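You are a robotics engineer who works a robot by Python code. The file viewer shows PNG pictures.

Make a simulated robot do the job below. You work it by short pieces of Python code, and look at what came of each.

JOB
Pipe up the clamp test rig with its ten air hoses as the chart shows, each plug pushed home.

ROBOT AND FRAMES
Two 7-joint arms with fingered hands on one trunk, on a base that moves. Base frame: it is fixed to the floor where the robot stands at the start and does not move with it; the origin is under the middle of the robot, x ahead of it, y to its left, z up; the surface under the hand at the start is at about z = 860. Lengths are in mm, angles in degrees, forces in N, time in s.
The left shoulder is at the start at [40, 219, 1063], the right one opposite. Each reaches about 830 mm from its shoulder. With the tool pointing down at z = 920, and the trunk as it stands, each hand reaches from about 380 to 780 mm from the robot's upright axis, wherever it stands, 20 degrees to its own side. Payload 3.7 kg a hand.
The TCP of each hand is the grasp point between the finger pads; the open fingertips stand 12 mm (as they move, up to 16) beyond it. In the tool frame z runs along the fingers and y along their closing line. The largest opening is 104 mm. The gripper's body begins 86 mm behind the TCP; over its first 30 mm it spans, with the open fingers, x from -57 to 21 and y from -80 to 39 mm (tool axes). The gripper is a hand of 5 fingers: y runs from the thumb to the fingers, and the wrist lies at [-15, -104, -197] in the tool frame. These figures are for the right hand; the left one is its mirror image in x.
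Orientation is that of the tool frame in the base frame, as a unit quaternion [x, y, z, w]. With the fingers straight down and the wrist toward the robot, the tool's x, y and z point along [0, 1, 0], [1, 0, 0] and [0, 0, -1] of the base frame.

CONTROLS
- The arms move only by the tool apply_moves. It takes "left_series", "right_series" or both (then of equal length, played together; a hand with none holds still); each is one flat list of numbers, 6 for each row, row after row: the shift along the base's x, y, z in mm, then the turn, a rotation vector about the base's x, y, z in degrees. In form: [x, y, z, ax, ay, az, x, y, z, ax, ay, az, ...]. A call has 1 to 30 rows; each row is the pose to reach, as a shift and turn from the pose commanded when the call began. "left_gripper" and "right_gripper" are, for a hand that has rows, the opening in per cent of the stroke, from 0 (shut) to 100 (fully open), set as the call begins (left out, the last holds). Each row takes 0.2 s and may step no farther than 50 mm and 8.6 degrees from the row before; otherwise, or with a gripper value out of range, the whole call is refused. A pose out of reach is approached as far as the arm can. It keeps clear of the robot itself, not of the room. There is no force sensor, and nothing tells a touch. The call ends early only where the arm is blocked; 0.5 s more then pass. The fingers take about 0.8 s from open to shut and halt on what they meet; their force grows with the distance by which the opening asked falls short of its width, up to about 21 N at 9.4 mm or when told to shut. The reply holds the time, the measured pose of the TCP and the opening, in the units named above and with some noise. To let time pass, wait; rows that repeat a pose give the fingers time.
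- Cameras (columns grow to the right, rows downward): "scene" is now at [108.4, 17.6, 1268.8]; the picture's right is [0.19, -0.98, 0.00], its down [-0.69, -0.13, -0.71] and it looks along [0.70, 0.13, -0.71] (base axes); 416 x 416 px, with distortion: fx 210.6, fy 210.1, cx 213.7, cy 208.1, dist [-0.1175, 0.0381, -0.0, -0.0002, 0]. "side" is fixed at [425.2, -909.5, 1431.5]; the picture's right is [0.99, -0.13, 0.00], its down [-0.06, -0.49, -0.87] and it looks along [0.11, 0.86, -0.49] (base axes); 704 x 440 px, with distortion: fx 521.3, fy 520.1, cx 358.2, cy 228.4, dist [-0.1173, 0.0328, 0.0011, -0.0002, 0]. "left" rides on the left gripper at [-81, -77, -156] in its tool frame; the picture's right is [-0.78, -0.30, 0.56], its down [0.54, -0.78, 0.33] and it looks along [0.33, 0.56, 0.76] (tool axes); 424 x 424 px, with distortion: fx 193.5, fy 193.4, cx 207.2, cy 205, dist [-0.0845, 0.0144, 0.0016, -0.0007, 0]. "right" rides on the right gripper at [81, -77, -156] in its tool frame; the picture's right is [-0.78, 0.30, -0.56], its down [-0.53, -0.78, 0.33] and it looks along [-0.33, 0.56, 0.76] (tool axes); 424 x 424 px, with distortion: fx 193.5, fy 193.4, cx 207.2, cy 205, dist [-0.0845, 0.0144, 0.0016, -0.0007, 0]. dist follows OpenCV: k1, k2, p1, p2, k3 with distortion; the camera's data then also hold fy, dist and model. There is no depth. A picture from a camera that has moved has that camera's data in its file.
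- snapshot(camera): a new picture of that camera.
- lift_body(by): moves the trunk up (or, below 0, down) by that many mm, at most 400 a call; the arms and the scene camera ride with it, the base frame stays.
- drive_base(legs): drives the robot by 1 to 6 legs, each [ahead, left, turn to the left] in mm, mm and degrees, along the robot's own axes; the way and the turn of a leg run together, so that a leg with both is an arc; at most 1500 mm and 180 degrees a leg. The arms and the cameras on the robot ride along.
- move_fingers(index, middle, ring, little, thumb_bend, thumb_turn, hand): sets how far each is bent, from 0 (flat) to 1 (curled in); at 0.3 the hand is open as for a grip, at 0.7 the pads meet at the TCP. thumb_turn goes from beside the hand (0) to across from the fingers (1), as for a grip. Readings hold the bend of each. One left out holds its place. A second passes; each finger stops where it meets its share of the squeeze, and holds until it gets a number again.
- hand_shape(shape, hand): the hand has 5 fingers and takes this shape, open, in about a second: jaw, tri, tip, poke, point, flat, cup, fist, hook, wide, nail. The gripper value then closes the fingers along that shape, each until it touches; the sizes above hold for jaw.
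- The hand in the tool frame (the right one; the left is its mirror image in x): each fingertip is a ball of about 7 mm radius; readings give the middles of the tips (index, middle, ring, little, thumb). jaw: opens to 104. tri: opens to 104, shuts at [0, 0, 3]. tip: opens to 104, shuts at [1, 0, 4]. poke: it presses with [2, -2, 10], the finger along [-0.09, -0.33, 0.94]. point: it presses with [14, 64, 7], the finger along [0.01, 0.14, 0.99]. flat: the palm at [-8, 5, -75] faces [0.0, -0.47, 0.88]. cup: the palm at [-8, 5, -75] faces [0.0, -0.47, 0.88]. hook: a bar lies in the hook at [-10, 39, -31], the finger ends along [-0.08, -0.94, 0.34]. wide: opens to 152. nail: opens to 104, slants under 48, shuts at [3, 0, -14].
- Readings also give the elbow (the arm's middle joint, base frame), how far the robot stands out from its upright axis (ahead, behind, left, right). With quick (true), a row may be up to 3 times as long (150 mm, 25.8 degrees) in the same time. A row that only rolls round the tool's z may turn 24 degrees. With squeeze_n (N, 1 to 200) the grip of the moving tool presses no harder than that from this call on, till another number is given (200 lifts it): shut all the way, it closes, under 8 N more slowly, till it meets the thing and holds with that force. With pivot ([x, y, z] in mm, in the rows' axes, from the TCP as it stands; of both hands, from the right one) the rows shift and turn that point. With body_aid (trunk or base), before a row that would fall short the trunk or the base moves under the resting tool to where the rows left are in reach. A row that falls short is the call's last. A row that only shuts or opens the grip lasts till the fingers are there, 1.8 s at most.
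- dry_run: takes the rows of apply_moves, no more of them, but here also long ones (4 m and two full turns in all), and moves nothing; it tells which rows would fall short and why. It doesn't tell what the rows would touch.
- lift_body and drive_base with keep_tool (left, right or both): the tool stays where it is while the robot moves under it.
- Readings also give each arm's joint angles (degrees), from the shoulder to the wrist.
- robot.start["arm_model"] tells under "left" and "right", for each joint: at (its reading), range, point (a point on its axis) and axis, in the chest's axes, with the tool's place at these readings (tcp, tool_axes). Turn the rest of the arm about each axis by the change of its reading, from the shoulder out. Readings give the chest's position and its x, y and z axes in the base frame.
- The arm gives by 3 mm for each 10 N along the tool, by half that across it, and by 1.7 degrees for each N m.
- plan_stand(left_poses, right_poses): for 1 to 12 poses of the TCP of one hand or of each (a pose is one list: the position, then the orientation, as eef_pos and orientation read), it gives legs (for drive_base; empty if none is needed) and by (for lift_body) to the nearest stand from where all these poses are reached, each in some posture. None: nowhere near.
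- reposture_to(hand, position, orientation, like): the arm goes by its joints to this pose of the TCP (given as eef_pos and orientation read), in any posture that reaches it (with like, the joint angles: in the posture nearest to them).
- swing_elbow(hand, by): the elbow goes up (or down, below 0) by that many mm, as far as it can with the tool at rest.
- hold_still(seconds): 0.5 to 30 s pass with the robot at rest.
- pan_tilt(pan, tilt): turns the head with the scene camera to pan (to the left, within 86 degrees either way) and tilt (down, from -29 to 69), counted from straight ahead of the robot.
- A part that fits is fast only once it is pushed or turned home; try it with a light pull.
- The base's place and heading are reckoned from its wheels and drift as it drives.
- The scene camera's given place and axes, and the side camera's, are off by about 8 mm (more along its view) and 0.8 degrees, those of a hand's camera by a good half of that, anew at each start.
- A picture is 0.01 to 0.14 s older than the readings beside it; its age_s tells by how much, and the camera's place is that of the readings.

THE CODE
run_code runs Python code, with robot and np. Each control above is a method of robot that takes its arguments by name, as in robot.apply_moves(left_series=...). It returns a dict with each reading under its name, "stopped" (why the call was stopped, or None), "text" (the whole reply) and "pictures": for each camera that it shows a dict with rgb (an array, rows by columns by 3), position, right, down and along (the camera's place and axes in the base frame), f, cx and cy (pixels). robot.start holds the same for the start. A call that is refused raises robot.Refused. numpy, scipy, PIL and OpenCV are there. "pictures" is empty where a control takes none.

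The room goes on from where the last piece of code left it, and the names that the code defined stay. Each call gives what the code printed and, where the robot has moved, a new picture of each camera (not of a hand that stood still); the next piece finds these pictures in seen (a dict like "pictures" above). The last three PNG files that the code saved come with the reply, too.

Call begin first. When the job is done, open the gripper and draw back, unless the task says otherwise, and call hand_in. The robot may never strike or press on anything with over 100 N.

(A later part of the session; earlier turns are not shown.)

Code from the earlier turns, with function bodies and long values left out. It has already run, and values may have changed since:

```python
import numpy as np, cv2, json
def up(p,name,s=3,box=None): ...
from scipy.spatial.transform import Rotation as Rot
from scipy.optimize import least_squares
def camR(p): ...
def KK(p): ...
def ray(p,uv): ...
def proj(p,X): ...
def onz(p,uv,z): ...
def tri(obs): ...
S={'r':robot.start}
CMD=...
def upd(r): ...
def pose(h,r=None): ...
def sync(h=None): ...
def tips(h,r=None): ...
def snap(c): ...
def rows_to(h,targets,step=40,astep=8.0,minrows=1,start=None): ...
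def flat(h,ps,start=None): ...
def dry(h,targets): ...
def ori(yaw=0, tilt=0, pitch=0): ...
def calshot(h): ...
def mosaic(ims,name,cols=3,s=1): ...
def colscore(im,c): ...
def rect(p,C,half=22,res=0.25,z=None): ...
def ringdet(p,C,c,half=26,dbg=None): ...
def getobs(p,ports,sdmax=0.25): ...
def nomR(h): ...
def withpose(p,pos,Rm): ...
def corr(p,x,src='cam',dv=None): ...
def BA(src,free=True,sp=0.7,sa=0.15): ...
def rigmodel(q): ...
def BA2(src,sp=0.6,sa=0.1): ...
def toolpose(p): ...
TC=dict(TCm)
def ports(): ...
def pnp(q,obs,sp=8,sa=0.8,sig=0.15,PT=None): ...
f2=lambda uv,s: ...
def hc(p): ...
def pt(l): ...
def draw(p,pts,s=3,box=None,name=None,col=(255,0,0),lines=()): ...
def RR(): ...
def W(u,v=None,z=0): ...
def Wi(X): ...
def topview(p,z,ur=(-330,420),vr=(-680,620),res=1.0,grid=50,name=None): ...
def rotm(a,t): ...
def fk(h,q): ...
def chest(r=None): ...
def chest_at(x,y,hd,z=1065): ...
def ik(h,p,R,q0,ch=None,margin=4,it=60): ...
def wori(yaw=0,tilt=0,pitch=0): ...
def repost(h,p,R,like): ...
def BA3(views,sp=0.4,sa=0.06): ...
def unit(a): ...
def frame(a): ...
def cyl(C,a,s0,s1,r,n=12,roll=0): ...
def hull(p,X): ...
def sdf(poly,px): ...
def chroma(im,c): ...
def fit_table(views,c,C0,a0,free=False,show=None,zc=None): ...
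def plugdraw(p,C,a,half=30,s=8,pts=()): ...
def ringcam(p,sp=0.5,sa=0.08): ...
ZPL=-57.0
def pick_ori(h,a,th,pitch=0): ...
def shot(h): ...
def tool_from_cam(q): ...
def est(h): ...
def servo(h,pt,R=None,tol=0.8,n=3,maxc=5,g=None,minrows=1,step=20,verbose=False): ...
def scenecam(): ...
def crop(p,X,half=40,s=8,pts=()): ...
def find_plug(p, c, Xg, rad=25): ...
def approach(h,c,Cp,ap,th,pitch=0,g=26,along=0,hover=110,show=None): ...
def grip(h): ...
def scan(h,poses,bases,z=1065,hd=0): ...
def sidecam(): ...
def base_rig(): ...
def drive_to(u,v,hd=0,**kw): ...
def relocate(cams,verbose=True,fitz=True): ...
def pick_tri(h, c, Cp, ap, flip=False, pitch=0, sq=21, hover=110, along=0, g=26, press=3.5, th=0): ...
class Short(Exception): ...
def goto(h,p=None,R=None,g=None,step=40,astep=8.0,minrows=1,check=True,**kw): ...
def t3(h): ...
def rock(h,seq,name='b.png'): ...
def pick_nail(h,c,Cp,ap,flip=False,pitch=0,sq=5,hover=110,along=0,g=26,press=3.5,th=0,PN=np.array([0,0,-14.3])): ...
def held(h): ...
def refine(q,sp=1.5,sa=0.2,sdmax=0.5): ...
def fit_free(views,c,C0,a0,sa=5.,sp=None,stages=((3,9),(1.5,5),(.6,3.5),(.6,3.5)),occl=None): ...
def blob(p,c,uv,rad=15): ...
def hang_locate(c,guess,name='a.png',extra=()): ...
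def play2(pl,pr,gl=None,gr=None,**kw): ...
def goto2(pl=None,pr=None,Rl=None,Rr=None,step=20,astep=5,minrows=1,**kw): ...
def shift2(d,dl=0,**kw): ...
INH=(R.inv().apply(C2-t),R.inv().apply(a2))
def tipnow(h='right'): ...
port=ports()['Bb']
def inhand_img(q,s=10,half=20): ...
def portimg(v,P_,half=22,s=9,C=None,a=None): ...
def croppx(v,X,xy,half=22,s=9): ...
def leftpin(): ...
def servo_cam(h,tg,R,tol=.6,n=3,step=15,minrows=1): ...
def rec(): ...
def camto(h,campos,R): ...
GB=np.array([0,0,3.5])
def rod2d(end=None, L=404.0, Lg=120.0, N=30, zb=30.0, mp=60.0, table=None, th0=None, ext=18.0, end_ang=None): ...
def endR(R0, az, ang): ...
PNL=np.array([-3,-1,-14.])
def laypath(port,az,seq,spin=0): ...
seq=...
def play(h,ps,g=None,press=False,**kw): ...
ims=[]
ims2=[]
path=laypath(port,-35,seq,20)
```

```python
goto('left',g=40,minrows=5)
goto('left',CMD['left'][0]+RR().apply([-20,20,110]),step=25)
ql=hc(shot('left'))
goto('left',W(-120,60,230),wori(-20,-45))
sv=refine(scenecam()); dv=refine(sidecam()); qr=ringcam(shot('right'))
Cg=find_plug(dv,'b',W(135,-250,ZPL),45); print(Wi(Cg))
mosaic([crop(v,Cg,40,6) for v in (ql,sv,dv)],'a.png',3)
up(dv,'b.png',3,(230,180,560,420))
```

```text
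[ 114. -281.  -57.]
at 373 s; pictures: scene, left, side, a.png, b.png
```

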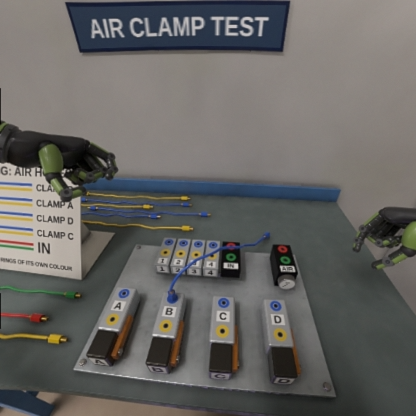

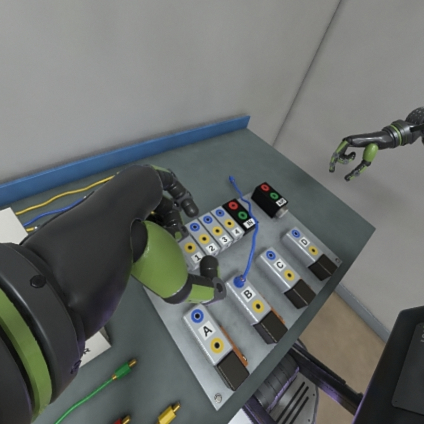

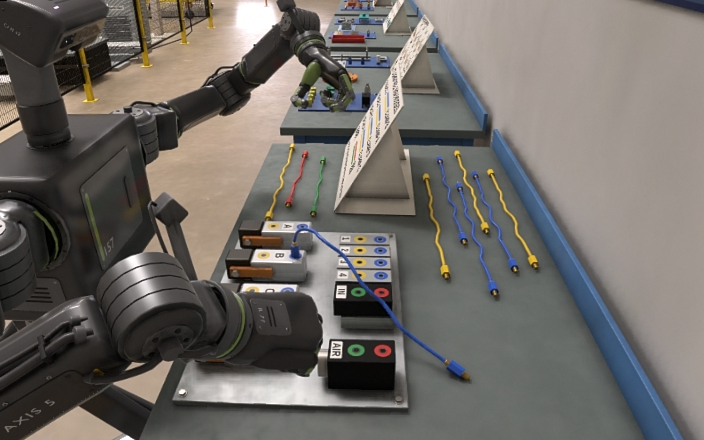

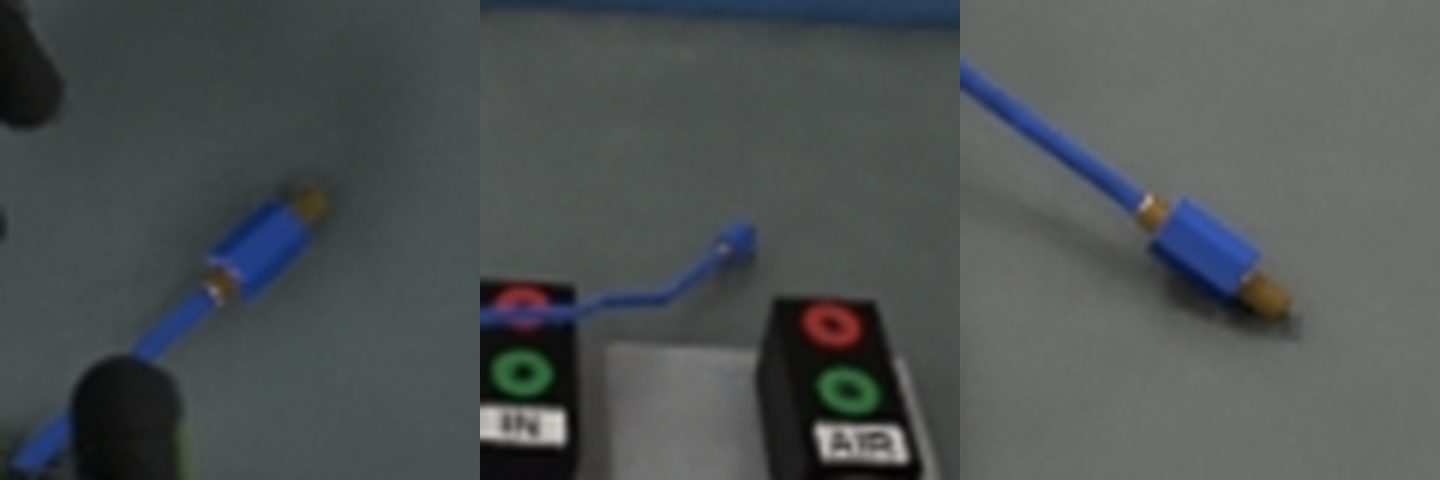

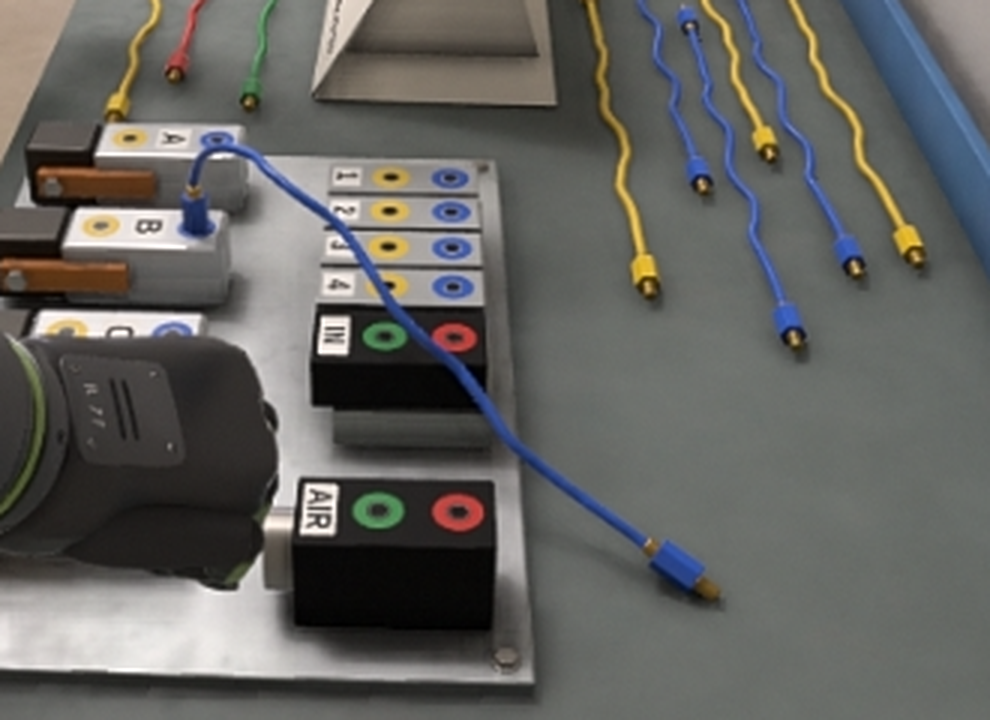

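```python
def brass(im,c):
    im=im.astype(np.float32);R,G,B=im[...,0],im[...,1],im[...,2]; s=(R+G+B)/3+20
    if c=='r': return np.clip(np.minimum(G-B,R-B),0,None)/s*(R<2.0*G+10)
    if c=='g': return np.clip(R-B,0,None)/s*(R>G-8)
    return np.clip((R+G)/2-B,0,None)/s*np.clip((R-G+8)/8,0,1)
def bodych(im,c):
    im=im.astype(np.float32);R,G,B=im[...,0],im[...,1],im[...,2]; s=(R+G+B)/3+40
    return {'b':B-(R+G)/2,'y':((R+G)/2-B)*np.clip((R-G+10)/10,0,1),'r':R-np.maximum(G,B),'g':(G-R-np.clip(R-B,0,None))}[c]/np.sqrt(s)
def sig(d,b): return 1/(1+np.exp(np.clip(d/(b*.6),-30,30)))
def fitp(views,c,C0,a0,sa=10.,sp=None,stages=((2.5,8),(1.2,4),(.6,3),(.6,3)),occl=None,extra=None):
    C=np.array(C0,float); a0=unit(a0); e1,e2=frame(a0); x=np.r_[C,0,0]
    ax=lambda x:unit(a0+np.radians(x[3])*e1+np.radians(x[4])*e2)
    def hs_(p,y):
        a=ax(y); return hull(p,cyl(y[:3],a,-11.6,11.6,8.2,12)),hull(p,cyl(y[:3],a,11,24.,3.9,8)),hull(p,cyl(y[:3],a,-18,-11,3.8,8))
    for it,(blur,band) in enumerate(stages):
        D=[]; a=ax(x)
        for iv,p in enumerate(views):
            hb,hst,hf=hs_(p,x); allp=np.r_[hb,hst,hf]
            lo=np.maximum(allp.min(0)-band-2,0).astype(int); hi=np.minimum(allp.max(0)+band+2,np.array(p['rgb'].shape[1::-1])-1).astype(int)
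            yy,xx=np.mgrid[lo[1]:hi[1]+1,lo[0]:hi[0]+1]; px=np.c_[xx.ravel(),yy.ravel()].astype(float); im=p['rgb'][yy,xx].reshape(-1,3)
            db,ds,df=sdf(hb,px),sdf(hst,px),sdf(hf,px); dh=sdf(hull(p,cyl(x[:3],a,-45,-17,4.5,8)),px)
            ok=np.ones(len(px),bool)
            for X in (occl[iv] if occl else []): ok&=sdf(hull(p,X),px)>0
            s=bodych(im,c); ins=(db<(1 if blur>1 else -.5))&ok
            if ins.sum()<4: continue
            fg=np.percentile(s[ins],50 if blur<1 else 85); bg=np.percentile(s[(db>1)&(dh>1)],30)
            al=np.clip((s-bg)/(fg-bg+1e-6),0,1); k1=(db<band)&ok
            if blur<2: k1&=(ds>.5)&(df>.5)&(dh>.3)
            b=brass(im,c); b0=np.percentile(b[db>1],30); be=np.clip((b-b0)/.45,0,1); k2=(np.minimum(ds,df)<band)&(db>(.3 if c!='y' else 1.))&ok&(blur<2)
            if c=='y': k2&=(ds<band)
            D.append((p,px[k1],al[k1],px[k2],be[k2]))
        def f(y):
            res=[]
            for p,p1,al,p2,be in D:
                hb,hst,hf=hs_(p,y); res+=[sig(sdf(hb,p1),blur)-al,sig(np.minimum(sdf(hst,p2),sdf(hf,p2)),blur)-be]
            return np.concatenate(res+[y[3:]/sa*.3]+([(y[:3]-C)/sp*.3] if sp is not None else [])+([extra(y[:3],ax(y))*.3] if extra else []))
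        s=least_squares(f,x,loss='soft_l1',f_scale=.3); x=s.x
    return x[:3].copy(),ax(x),np.sqrt(np.mean(s.fun**2))
def rv(a): return RR().inv().apply(a)
def azel(a): b=rv(a); return round(np.degrees(np.arctan2(b[1],b[0])),1),round(np.degrees(np.arcsin(b[2])),1)
vs=[ql,sv,dv]
X,e=tri([(v,blob(v,'b',proj(v,Cg)[0],12)) for v in vs]); print(Wi(X),e)
Cq,aq,e=fitp(vs,'b',X,RR().apply([.8,-.5,-.3])); print(Wi(Cq),azel(aq),e)
mosaic([plugdraw(v,Cq,aq,25,9) for v in vs],'a.png',3)
```

```text
[ 113.7 -284.1  -51.8] [1.2 0.5 1.4]
[ 113.8 -284.6  -54.5] (np.float64(-32.3), np.float64(-20.9)) 0.16546919896079607
at 373 s; pictures: a.png
```

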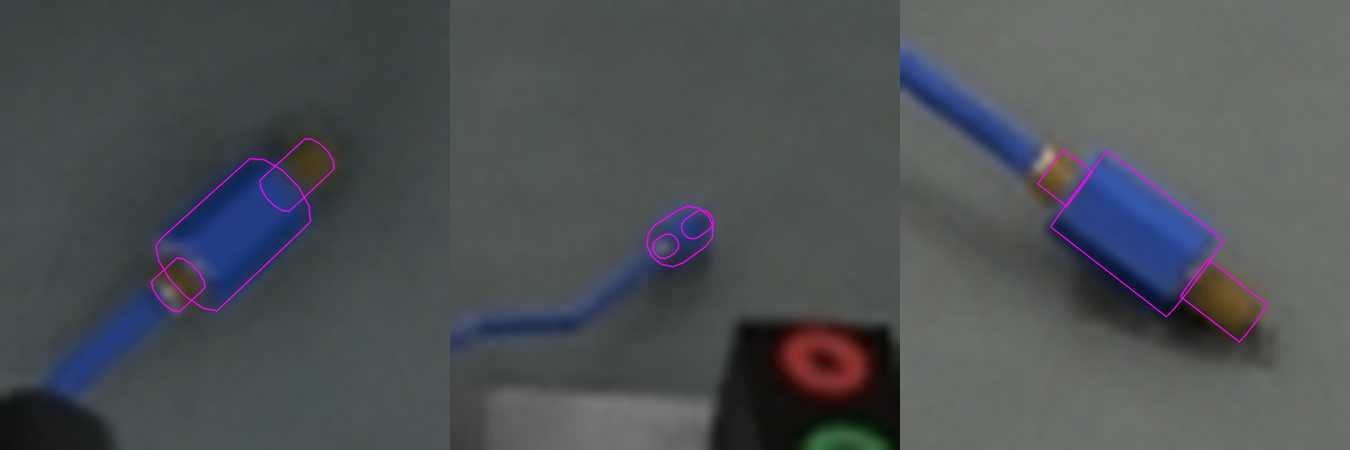

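```python
ROBS=wori(-45,0,35)
goto('left',W(-40,110,130),ROBS,g=15); goto('left',W(20,115,20),ROBS); print(S['r']['left_joint angles'],Wi(S['r']['left_elbow']))
def grasp_ori(a,th):
    az,el=azel(a); return wori(az+90,-(th+el))
def take(c,Cq,aq,th=52,sq=6,back=3.,hover=120,GPp=np.array([0,0,2.0]),extra_views=(),dz=-.5):
    R=grasp_ori(aq,th)
    goto('right',Cq+[0,0,hover]+R.apply([0,0,-20]),R,g=28)
    goto('right',Cq+[0,0,12]+R.apply([0,0,-22]),R,step=25)
    p=shot('right'); q=ringcam(p); t,Rm=tool_from_cam(q); S['off']['right']=np.clip(CMD['right'][0]-t,-4,4)
    C1,a1,e=fitp([q]+list(extra_views),c,Cq,aq,sa=3,sp=np.array([3,3,.3])); print('refit',C1-Cq,azel(a1),round(e,3),q.get('fit',[0])[0])
    ims=[plugdraw(q,C1,a1,25,8)]
    R=grasp_ori(a1,th); tg=C1-back*a1-R.apply(GPp)
    q,e=servo_cam('right',tg+[0,0,3],R,tol=.7); ims.append(plugdraw(q,C1,a1,25,8))
    goto('right',tg+S['off']['right']+[0,0,dz]+e*.5,minrows=2); q=ringcam(shot('right')); t,Rm=tool_from_cam(q); print('at',Rm.inv().apply(t-tg),'dz',(t-tg)[2].round(1))
    goto('right',g=0,minrows=5,squeeze_n=sq); print(t3('right'))
    q=ringcam(shot('right')); t,Rm=tool_from_cam(q); ims.append(plugdraw(q,C1,a1,25,8))
    global INH; INH=(Rm.inv().apply(C1-t),Rm.inv().apply(a1)); print('INH',INH[0],INH[1].round(3).tolist())
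    return ims
ims=take('b',Cq,aq,extra_views=[dv])
goto('right',CMD['right'][0]+[0,0,25],step=10); print(t3('right')); q=ringcam(shot('right')); ims.append(inhand_img(q,8,25))
mosaic(ims,'a.png',4)
```

```text
[53.7, 73.2, -55.6, 100.0, 127.3, -27.9, -50.2] [-389.7  366.6  121.7]
refit [-1.  -0.4  0.1] (np.float64(-30.0), np.float64(-21.8)) 0.17 0
at [ 0.6 -0.2  0.6] dz -0.8
op 13.3 i [ 1.2 10.8  3.7] m [ -8.1  -2.6 -55.9] t [ -0.6 -16.    3.5]
INH [-2.4  0.   4. ] [-0.61, -0.002, 0.792]
op 13.3 i [ 1.2 10.8  3.7] m [ -8.6  -2.  -58.9] t [  1.7 -16.8   2.9]
at 385 s; pictures: scene, right, left, side, a.png
```

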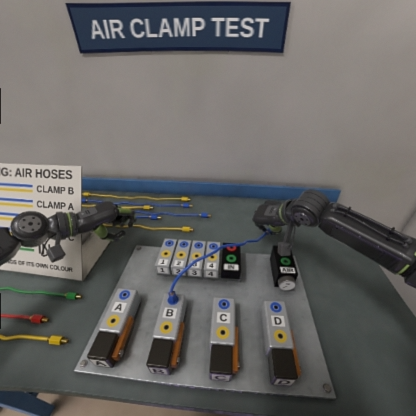

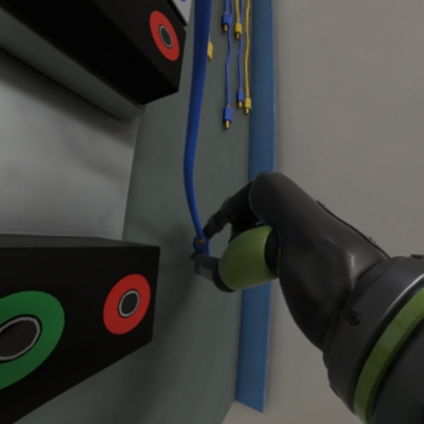

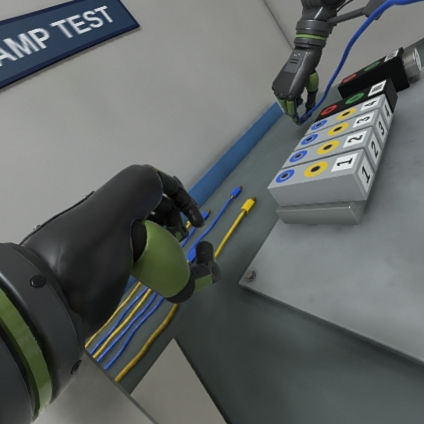

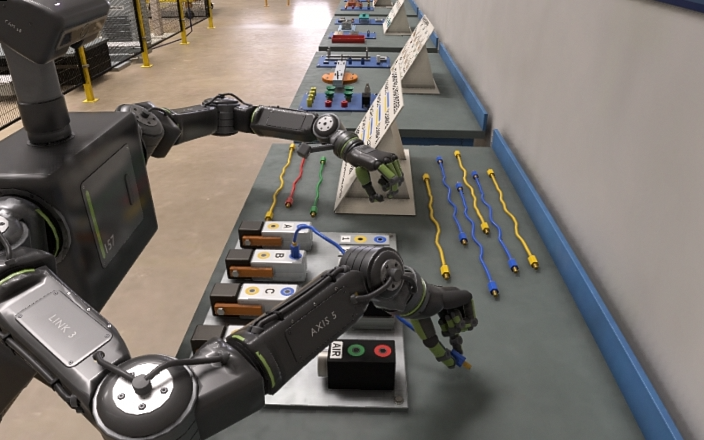

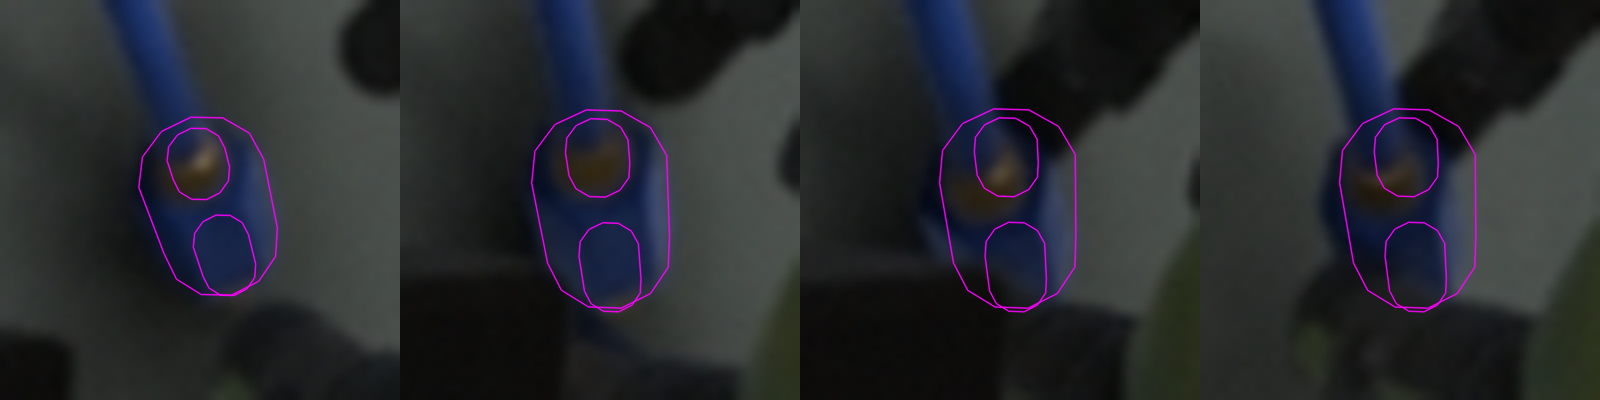

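```python
def pinch_mid(h): T=tips(h); return (T[0]+T[4])/2
def hand_for(Cw,yaw,ang):
    # tool pose that puts the plug's middle at Cw, the plug turned ang from upright in the plane of yaw
    th=np.degrees(np.arctan2(INH[1][2],-INH[1][0])); R=wori(yaw,ang-90-th); return Cw-R.apply(INH[0]),R
def carry(p_from,p_to,yaw1,zh=45,way=None,show=True):
    t,R=pose('right'); C0=Wi(t+R.apply(INH[0])); A=Wi(p_from); B=Wi(p_to)
    y0=np.degrees(np.arctan2(*rv(R.apply([0,1,0]))[[1,0]])); ang0=np.degrees(np.arccos(R.apply(INH[1])[2]))
    r0=np.hypot(*(C0-A)[:2]); r1=np.hypot(*(B-A)[:2]); a0=np.arctan2((C0-A)[1],(C0-A)[0]); a1=np.arctan2((B-A)[1],(B-A)[0])
    way=way or [(.12,0,25,.15),(.35,.15,60,.38),(.6,.45,zh+30,.62),(.85,.8,zh+20,.85),(1,1,zh,1)]
    ims=[]
    for fr,fa,z,fang in way:
        r_=r0+(r1-r0)*fr; a_=a0+(a1-a0)*fa; Cw=W(A[0]+r_*np.cos(a_),A[1]+r_*np.sin(a_),z)
        tp,R=hand_for(Cw,y0+(yaw1-y0)*fa,ang0+(180-ang0)*fang); goto('right',tp,R,step=25,astep=5)
        T=tips('right'); print(round(np.linalg.norm(T[0]-T[4]),1),end=' ')
        ims.append(inhand_img(hc(shot('right')),7,22))
        if not held('right'): print('LOST'); break
    return ims
INH=(INH[0]+[0,-2.3,0],INH[1])
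P_=ports(); ims=carry(P_['Bb'],P_['1b'],50)
mosaic(ims,'a.png',5)
def measure(c,port,cams=('left','scene','right'),sa=8,name='b.png',stages=((2.5,8),(1.2,4),(.6,3),(.6,3))):
    global INH
    q=ringcam(shot('right')); t,R=tool_from_cam(q); C=t+R.apply(INH[0]); a=R.apply(INH[1]); T=t+R.apply(q['tips'])
    vs=[{'right':lambda:q,'left':lambda:ringcam(shot('left')),'scene':lambda:refine(scenecam()),'side':lambda:refine(sidecam())}[k]() for k in cams]
    occ=[]
    for v in vs:
        o=[]
        for k,dirn in((0,[0,.6,-.8]),(4,[0,-.42,-.9])):
            if np.linalg.norm(T[k]-v['position'])<np.linalg.norm(C-v['position'])+6: o.append(cyl(T[k],R.apply(dirn),-8,35,9,8))
        occ.append(o)
    C1,a1,e=fitp(vs,c,C,a,sa=sa,sp=np.array([4,4,4.]),occl=occ,stages=stages)
    INH=(R.inv().apply(C1-t),R.inv().apply(a1))
    print('meas tip-port',rv(C1+24*a1-port),'lean',rv(a1)[:2]*57.3,'moved',C1-C,'INH',INH[0],'e',round(e,3),[(v.get('fit') or [0])[0] for v in vs])
    if name: mosaic([plugdraw(v,C1,a1,*((14,14) if v['f']>200 else (28,7))) for v in vs],name,len(vs))
    return C1,a1
measure('b',P_['1b']);
```

```text
27.6 27.6 27.6 27.3 27.3 meas tip-port [-0.6 -3.  16.2] lean [ 6.3 -7.9] moved [-0.7  0.9 -1.4] INH [-2.4 -2.2  5.8] e 0.212 [2, 19, 9]
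at 391 s; pictures: scene, right, side, a.png, b.png
```

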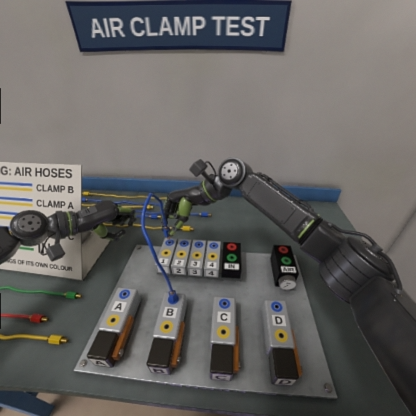

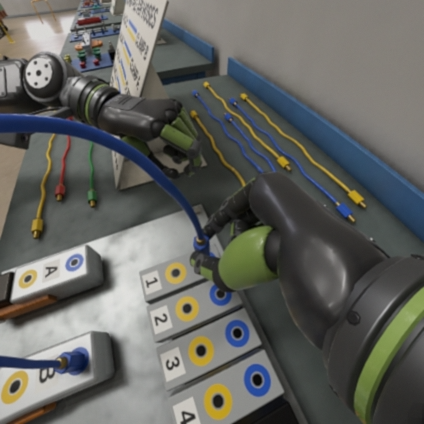

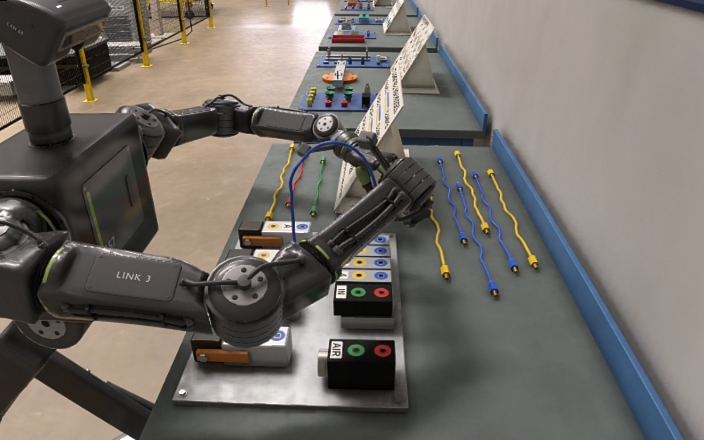

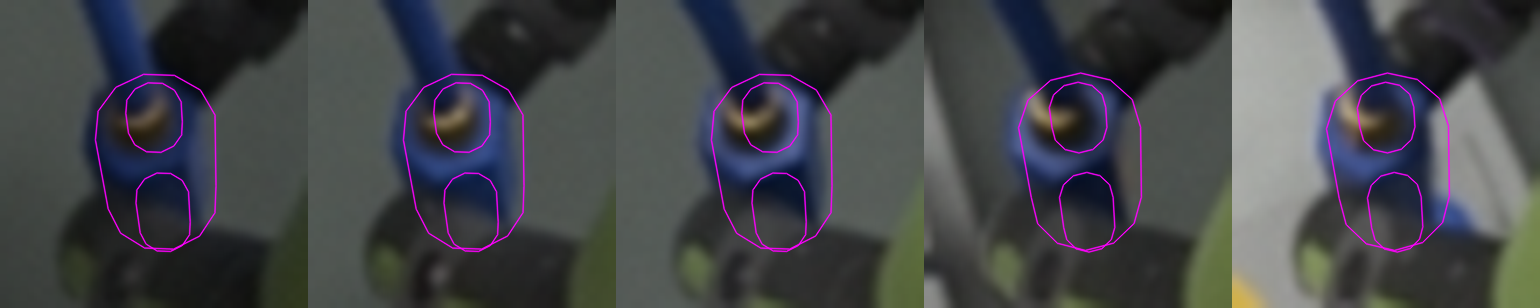

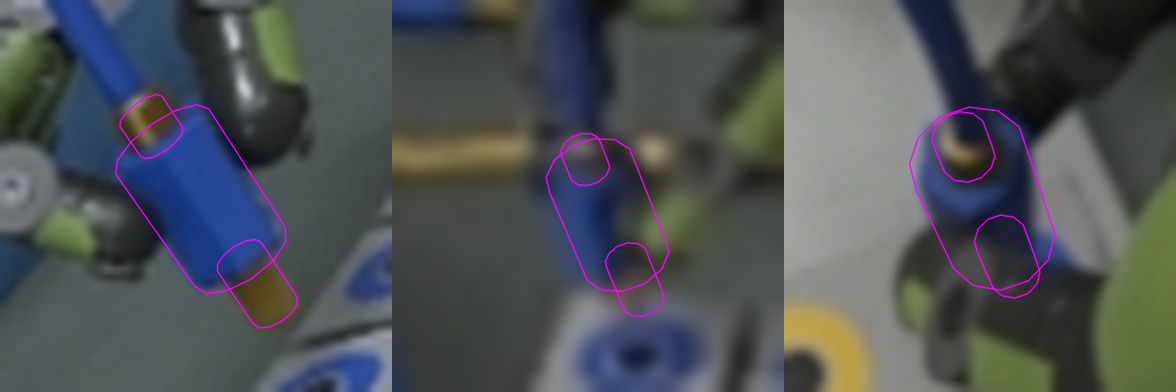

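```python
def align(port,h_=4.,gain=1.,n=2):
    q=ringcam(shot('right')); t,R=tool_from_cam(q); a=R.apply(INH[1])
    rvv=np.cross(a,[0,0,-1.]); dR=Rot.from_rotvec(rvv/max(1e-9,np.linalg.norm(rvv))*np.arcsin(np.linalg.norm(rvv))*gain)
    S['off']['right']=np.clip(CMD['right'][0]-t,-4,4)
    Rc=dR*CMD['right'][1]; Rm=dR*R
    tg=port+[0,0,h_]-Rm.apply(INH[0]+24*INH[1])
    return servo_cam('right',tg,Rc,tol=.5,n=n+1,step=10)
goto('left',W(20,110,55),wori(-45,0,22))
q,e=align(P_['1b'],6,.7); print(e)
measure('b',P_['1b']);
```

```text
[0.2 0.6 0.4]
meas tip-port [ 0.4 -0.9  4.2] lean [ 1.7 -4.8] moved [ 0.8  0.5 -1.5] INH [-3.5 -1.3  6.8] e 0.259 [4, 17, 8]
at 395 s; pictures: scene, right, left, side, b.png
```

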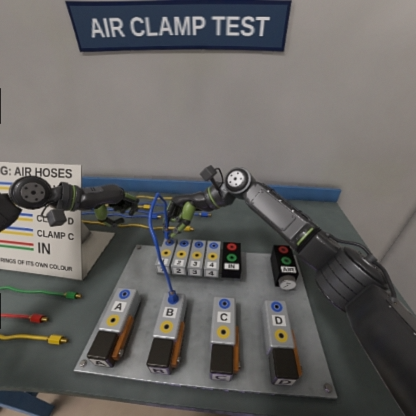

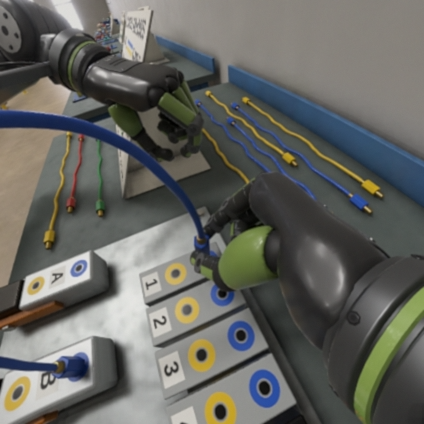

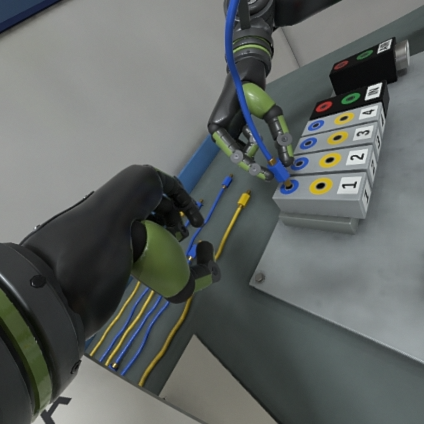

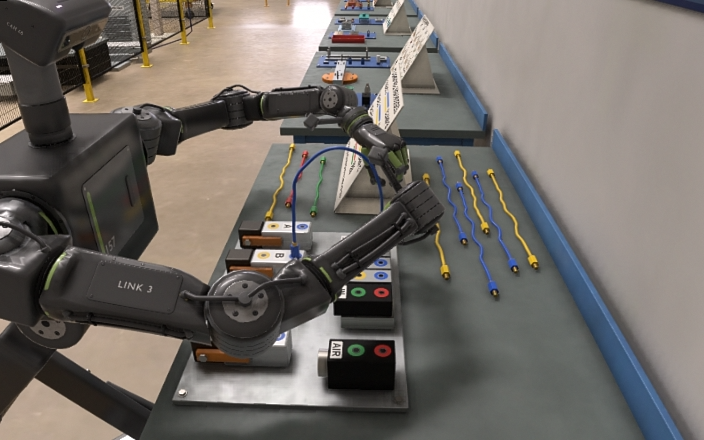

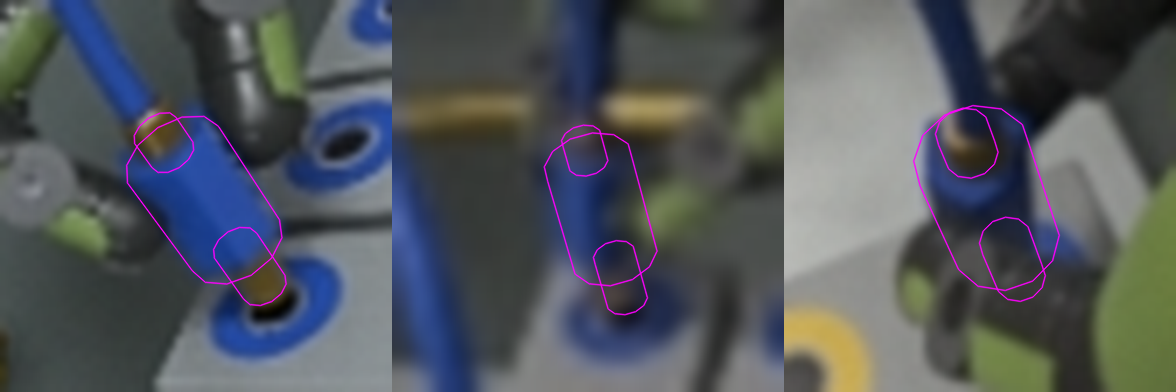

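```python
def fitp(views,c,C0,a0,sa=10.,sp=None,stages=((2.5,8),(1.2,4),(.6,3),(.6,3)),occl=None,extra=None,rings=True,wts=None):
    C=np.array(C0,float); a0=unit(a0); e1,e2=frame(a0); x=np.r_[C,0,0]
    ax=lambda x:unit(a0+np.radians(x[3])*e1+np.radians(x[4])*e2)
    def hs_(p,y):
        a=ax(y); return hull(p,cyl(y[:3],a,-11.6,11.6,8.2,12)),hull(p,cyl(y[:3],a,11,24.,3.9,8)),hull(p,cyl(y[:3],a,-18,-11,3.8,8))
    RG=[cyl(v,[0,0,1],-.1,.1,13.5,12) for k,v in ports().items() if k[-1]==c and np.linalg.norm(v-C)<260] if rings else []
    for it,(blur,band) in enumerate(stages):
        D=[]; a=ax(x)
        for iv,p in enumerate(views):
            hb,hst,hf=hs_(p,x); allp=np.r_[hb,hst,hf]
            lo=np.maximum(allp.min(0)-band-2,0).astype(int); hi=np.minimum(allp.max(0)+band+2,np.array(p['rgb'].shape[1::-1])-1).astype(int)
            if (hi-lo).min()<3: continue
            yy,xx=np.mgrid[lo[1]:hi[1]+1,lo[0]:hi[0]+1]; px=np.c_[xx.ravel(),yy.ravel()].astype(float); im=p['rgb'][yy,xx].reshape(-1,3)
            db,ds,df=sdf(hb,px),sdf(hst,px),sdf(hf,px); dh=sdf(hull(p,cyl(x[:3],a,-45,-17,4.5,8)),px)
            ok=np.ones(len(px),bool); nr=ok.copy()
            for X in (occl[iv] if occl else []): ok&=sdf(hull(p,X),px)>0
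            for X in RG:
                cc=(X.mean(0)-p['position'])@camR(p)
                if cc[2]>30 and np.hypot(cc[0],cc[1])<1.6*cc[2]: nr&=sdf(hull(p,X),px)>.5
            s=bodych(im,c); ins=(db<(1 if blur>1 else -.5))&ok; out=(db>1)&(dh>1)&nr
            if ins.sum()<4 or out.sum()<4: continue
            fg=np.percentile(s[ins],40 if blur<1 else 75); bg=np.percentile(s[out],30)
            al=np.clip((s-bg)/(fg-bg+1e-6),0,1); k1=(db<band)&ok&nr
            if blur<2: k1&=(ds>.5)&(df>.5)&(dh>.3)
            b=brass(im,c); b0=np.percentile(b[out],30); be=np.clip((b-b0)/.45,0,1); k2=(np.minimum(ds,df)<band)&(db>(.3 if c!='y' else 1.))&ok&(blur<2)
            if c=='y': k2&=(ds<band)&nr
            D.append((p,px[k1],al[k1],px[k2],be[k2],wts[iv] if wts else 1))
        def f(y):
            res=[]
            for p,p1,al,p2,be,w in D:
                hb,hst,hf=hs_(p,y); res+=[w*(sig(sdf(hb,p1),blur)-al),w*(sig(np.minimum(sdf(hst,p2),sdf(hf,p2)),blur)-be)]
            return np.concatenate(res+[y[3:]/sa*.3]+([(y[:3]-C)/sp*.3] if sp is not None else [])+([extra(y[:3],ax(y))*.3] if extra else []))
        s=least_squares(f,x,loss='soft_l1',f_scale=.3); x=s.x
    return x[:3].copy(),ax(x),np.sqrt(np.mean(s.fun**2))
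measure('b',P_['1b']);
```

```text
meas tip-port [-2.5  2.4  5.3] lean [-3.3  0.7] moved [-0.7  1.2  1.2] INH [-1.7 -1.   6.9] e 0.197 [4, 17, 8]
at 395 s; pictures: b.png
```

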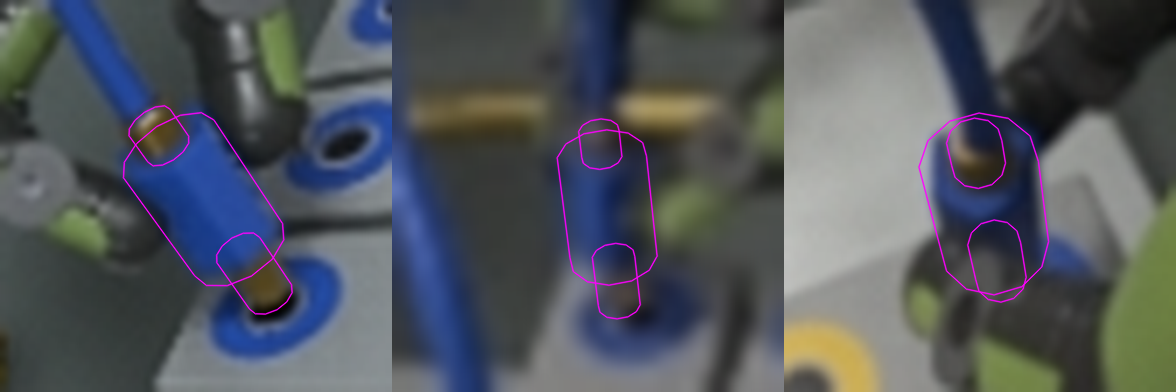

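```python
def feed(port,both=False,steps=(-3,-3,-2,-2,-1.5,-1.5),obs='left',name='a.png'):
    ims=[]; q=ringcam(shot('right')); t,R=tool_from_cam(q); off=CMD['right'][0]-t
    tp=t+R.apply(INH[0]+24*INH[1])
    for dz in steps:
        e=np.clip((port-tp)*[1,1,0]*.6,-1,1)+[0,0,dz]
        if both: shift2(e)
        else: goto('right',CMD['right'][0]+e,press=True)
        q=ringcam(shot('right')); t,R=tool_from_cam(q); tp=t+R.apply(INH[0]+24*INH[1]); lag=(t+off-CMD['right'][0])[2]
        T=tips('right'); print('tip',rv(tp-port),'lag',lag.round(1),'d',np.linalg.norm(T[0]-T[4]).round(1))
        v=ringcam(shot('left')) if obs=='left' else refine(scenecam())
        ims.append(np.vstack([inhand_img(q,6,20),plugdraw(v,t+R.apply(INH[0]),R.apply(INH[1]),*((20,6) if obs=='left' else (12,10)))]))
        if lag>1.6 or (tp-port)[2]<-7.3: break
    if name: mosaic(ims,name,len(ims))
    return tp-port,lag
q,e=align(P_['1b'],3,.6); print(e)
feed(P_['1b'])
```

```text
[ 0.2 -0.  -0.1]
tip [-0.8 -0.  -0.5] lag -0.6 d 26.8
tip [ 0.2  0.7 -3.3] lag -0.4 d 24.6
tip [ 0.   0.4 -4.5] lag 0.4 d 24.6
tip [ 0.4  0.1 -5.6] lag 1.3 d 24.6
tip [ 0.1  0.  -7.3] lag 1.1 d 24.6
at 399 s; pictures: scene, right, side, a.png
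```

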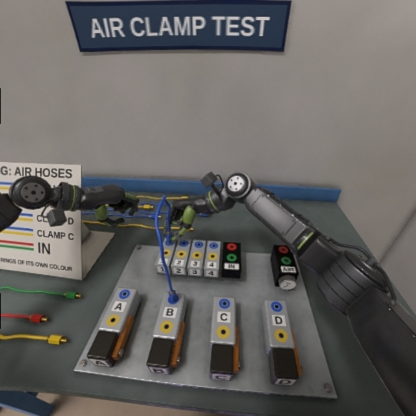

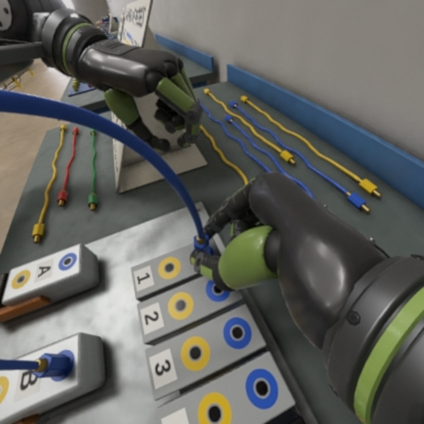

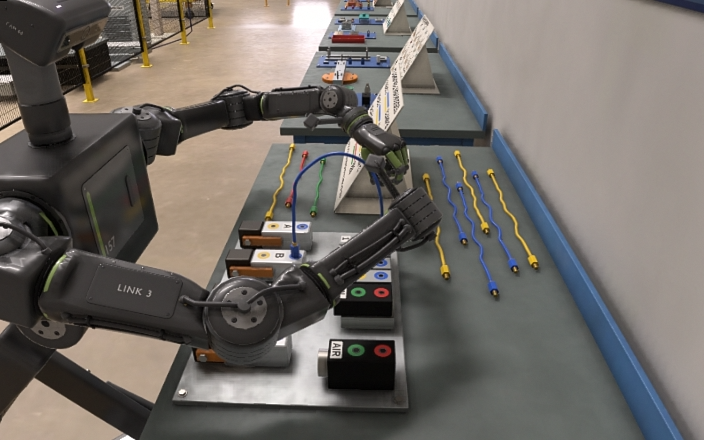

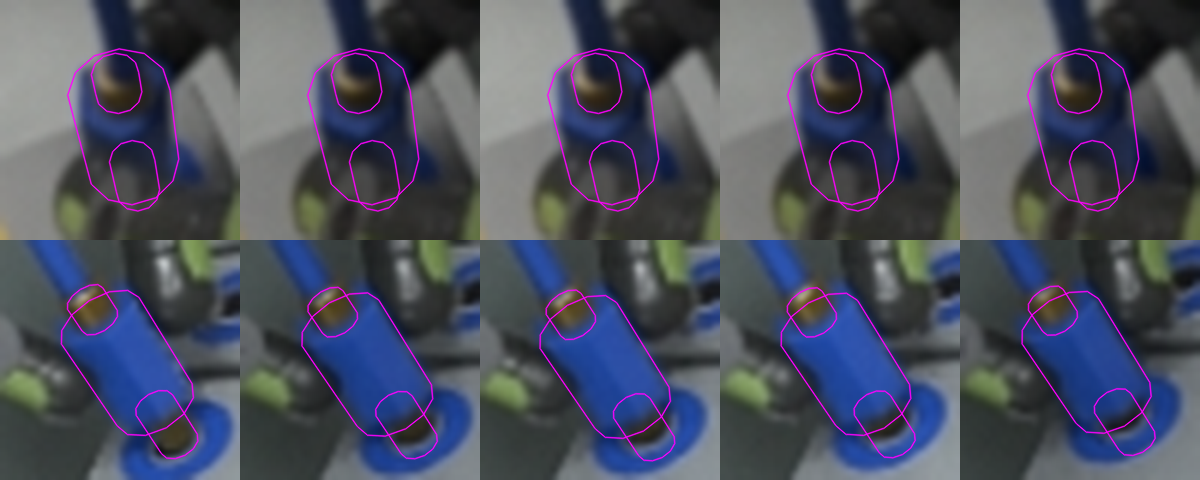

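```python
def feed(port,both=False,steps=(-3,-3,-2,-2,-1.5,-1.5),obs='left',name='a.png',lim=-7.3,maxlag=1.6):
    ims=[]; q=ringcam(shot('right')); t,R=tool_from_cam(q); off=CMD['right'][0]-t
    tp=t+R.apply(INH[0]+24*INH[1])
    for dz in steps:
        e=np.clip((port-tp)*[1,1,0]*.6,-1,1)+[0,0,dz]
        if both: shift2(e)
        else: goto('right',CMD['right'][0]+e,press=True)
        q=ringcam(shot('right')); t,R=tool_from_cam(q); tp=t+R.apply(INH[0]+24*INH[1]); lag=(t+off-CMD['right'][0])[2]
        T=tips('right'); print('tip',rv(tp-port),'lag',lag.round(1),'d',np.linalg.norm(T[0]-T[4]).round(1))
        v=ringcam(shot('left')) if obs=='left' else refine(scenecam())
        ims.append(np.vstack([inhand_img(q,6,20),plugdraw(v,t+R.apply(INH[0]),R.apply(INH[1]),*((20,6) if obs=='left' else (12,10)))]))
        if lag>maxlag or (tp-port)[2]<lim: break
    if name: mosaic(ims,name,len(ims))
    return tp-port,lag
feed(P_['1b'],steps=(-1.5,-1.5,-1.5,-1.5),lim=-12,maxlag=2)
```

```text
tip [-0.5  0.1 -8.1] lag 0.8 d 24.6
tip [ 0.  -0.  -9.1] lag 1.3 d 24.6
tip [-0.4  0.  -9.6] lag 2.3 d 24.6
at 400 s; pictures: scene, side, a.png
```

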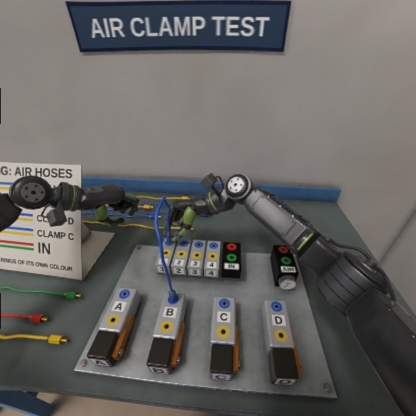

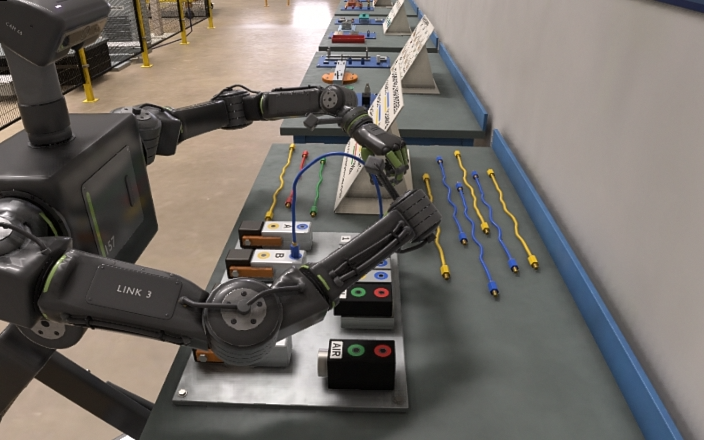

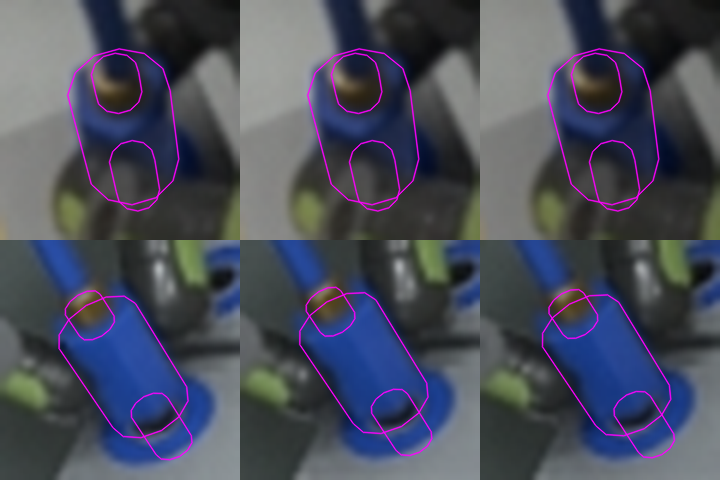

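```python
def yaw_now(h='right'): return np.degrees(np.arctan2(*rv(CMD[h][1].apply([0,1,0]))[[1,0]]))
def press_home(port,yaw=None,tilt=22,both=False,gopen=24,z0=42,obs='left',name='a.png'):
    yaw=yaw_now() if yaw is None else yaw
    goto('right',CMD['right'][0]+[0,0,1.5],g=gopen,minrows=4,press=True)
    R=wori(yaw,tilt); q,e=servo_cam('right',port+[0,0,z0]-R.apply(GB),R,step=10)
    def view(): 
        v=ringcam(shot('left')) if obs=='left' else refine(scenecam())
        return portimg(v,port,*((22,7) if obs=='left' else (14,11)))
    ims=[view()]
    t,Rm=tool_from_cam(q); off=CMD['right'][0]-t
    goto('right',g=0,minrows=5,squeeze_n=8); c0=CMD['right'][0].copy(); log=[]
    for k in range(10):
        d=np.array([0,0,-3. if k<3 else -2.])
        if both and k in(2,4): goto('left',CMD['left'][0]+[0,0,-2])
        goto('right',CMD['right'][0]+d,press=True)
        if not S['ok']: break
        q=ringcam(shot('right')); t,Rm=tool_from_cam(q); lag=(t+off-CMD['right'][0])[2]; z=(t+Rm.apply(GB)-port)[2]; log.append((round(z,1),round(lag,1)))
        if lag>9 or z<31.5: break
    print('press',[tuple(map(float,l)) for l in log],t3('right')); ims.append(view())
    goto('right',CMD['right'][0]+[0,0,log[-1][1]],minrows=2,press=True)
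    goto('right',g=gopen,minrows=4)
    goto('right',CMD['right'][0]+R.apply([-22,0,-8])+[0,0,5],step=12)
    ims.append(view()); ims.append(portimg(ringcam(shot('right')),port,22,7))
    mosaic(ims,name,4)
press_home(P_['1b'])
```

```text
press [(41.8, 3.0), (41.0, 5.2), (39.7, 6.9), (39.1, 8.3), (35.4, 6.6), (35.0, 8.1), (34.7, 9.9)] op 0.3 i [3.2 5.2 4.5] m [ -9.3  -2.1 -59.4] t [  1.6 -10.4   4.5]
at 414 s; pictures: scene, right, side, a.png
```

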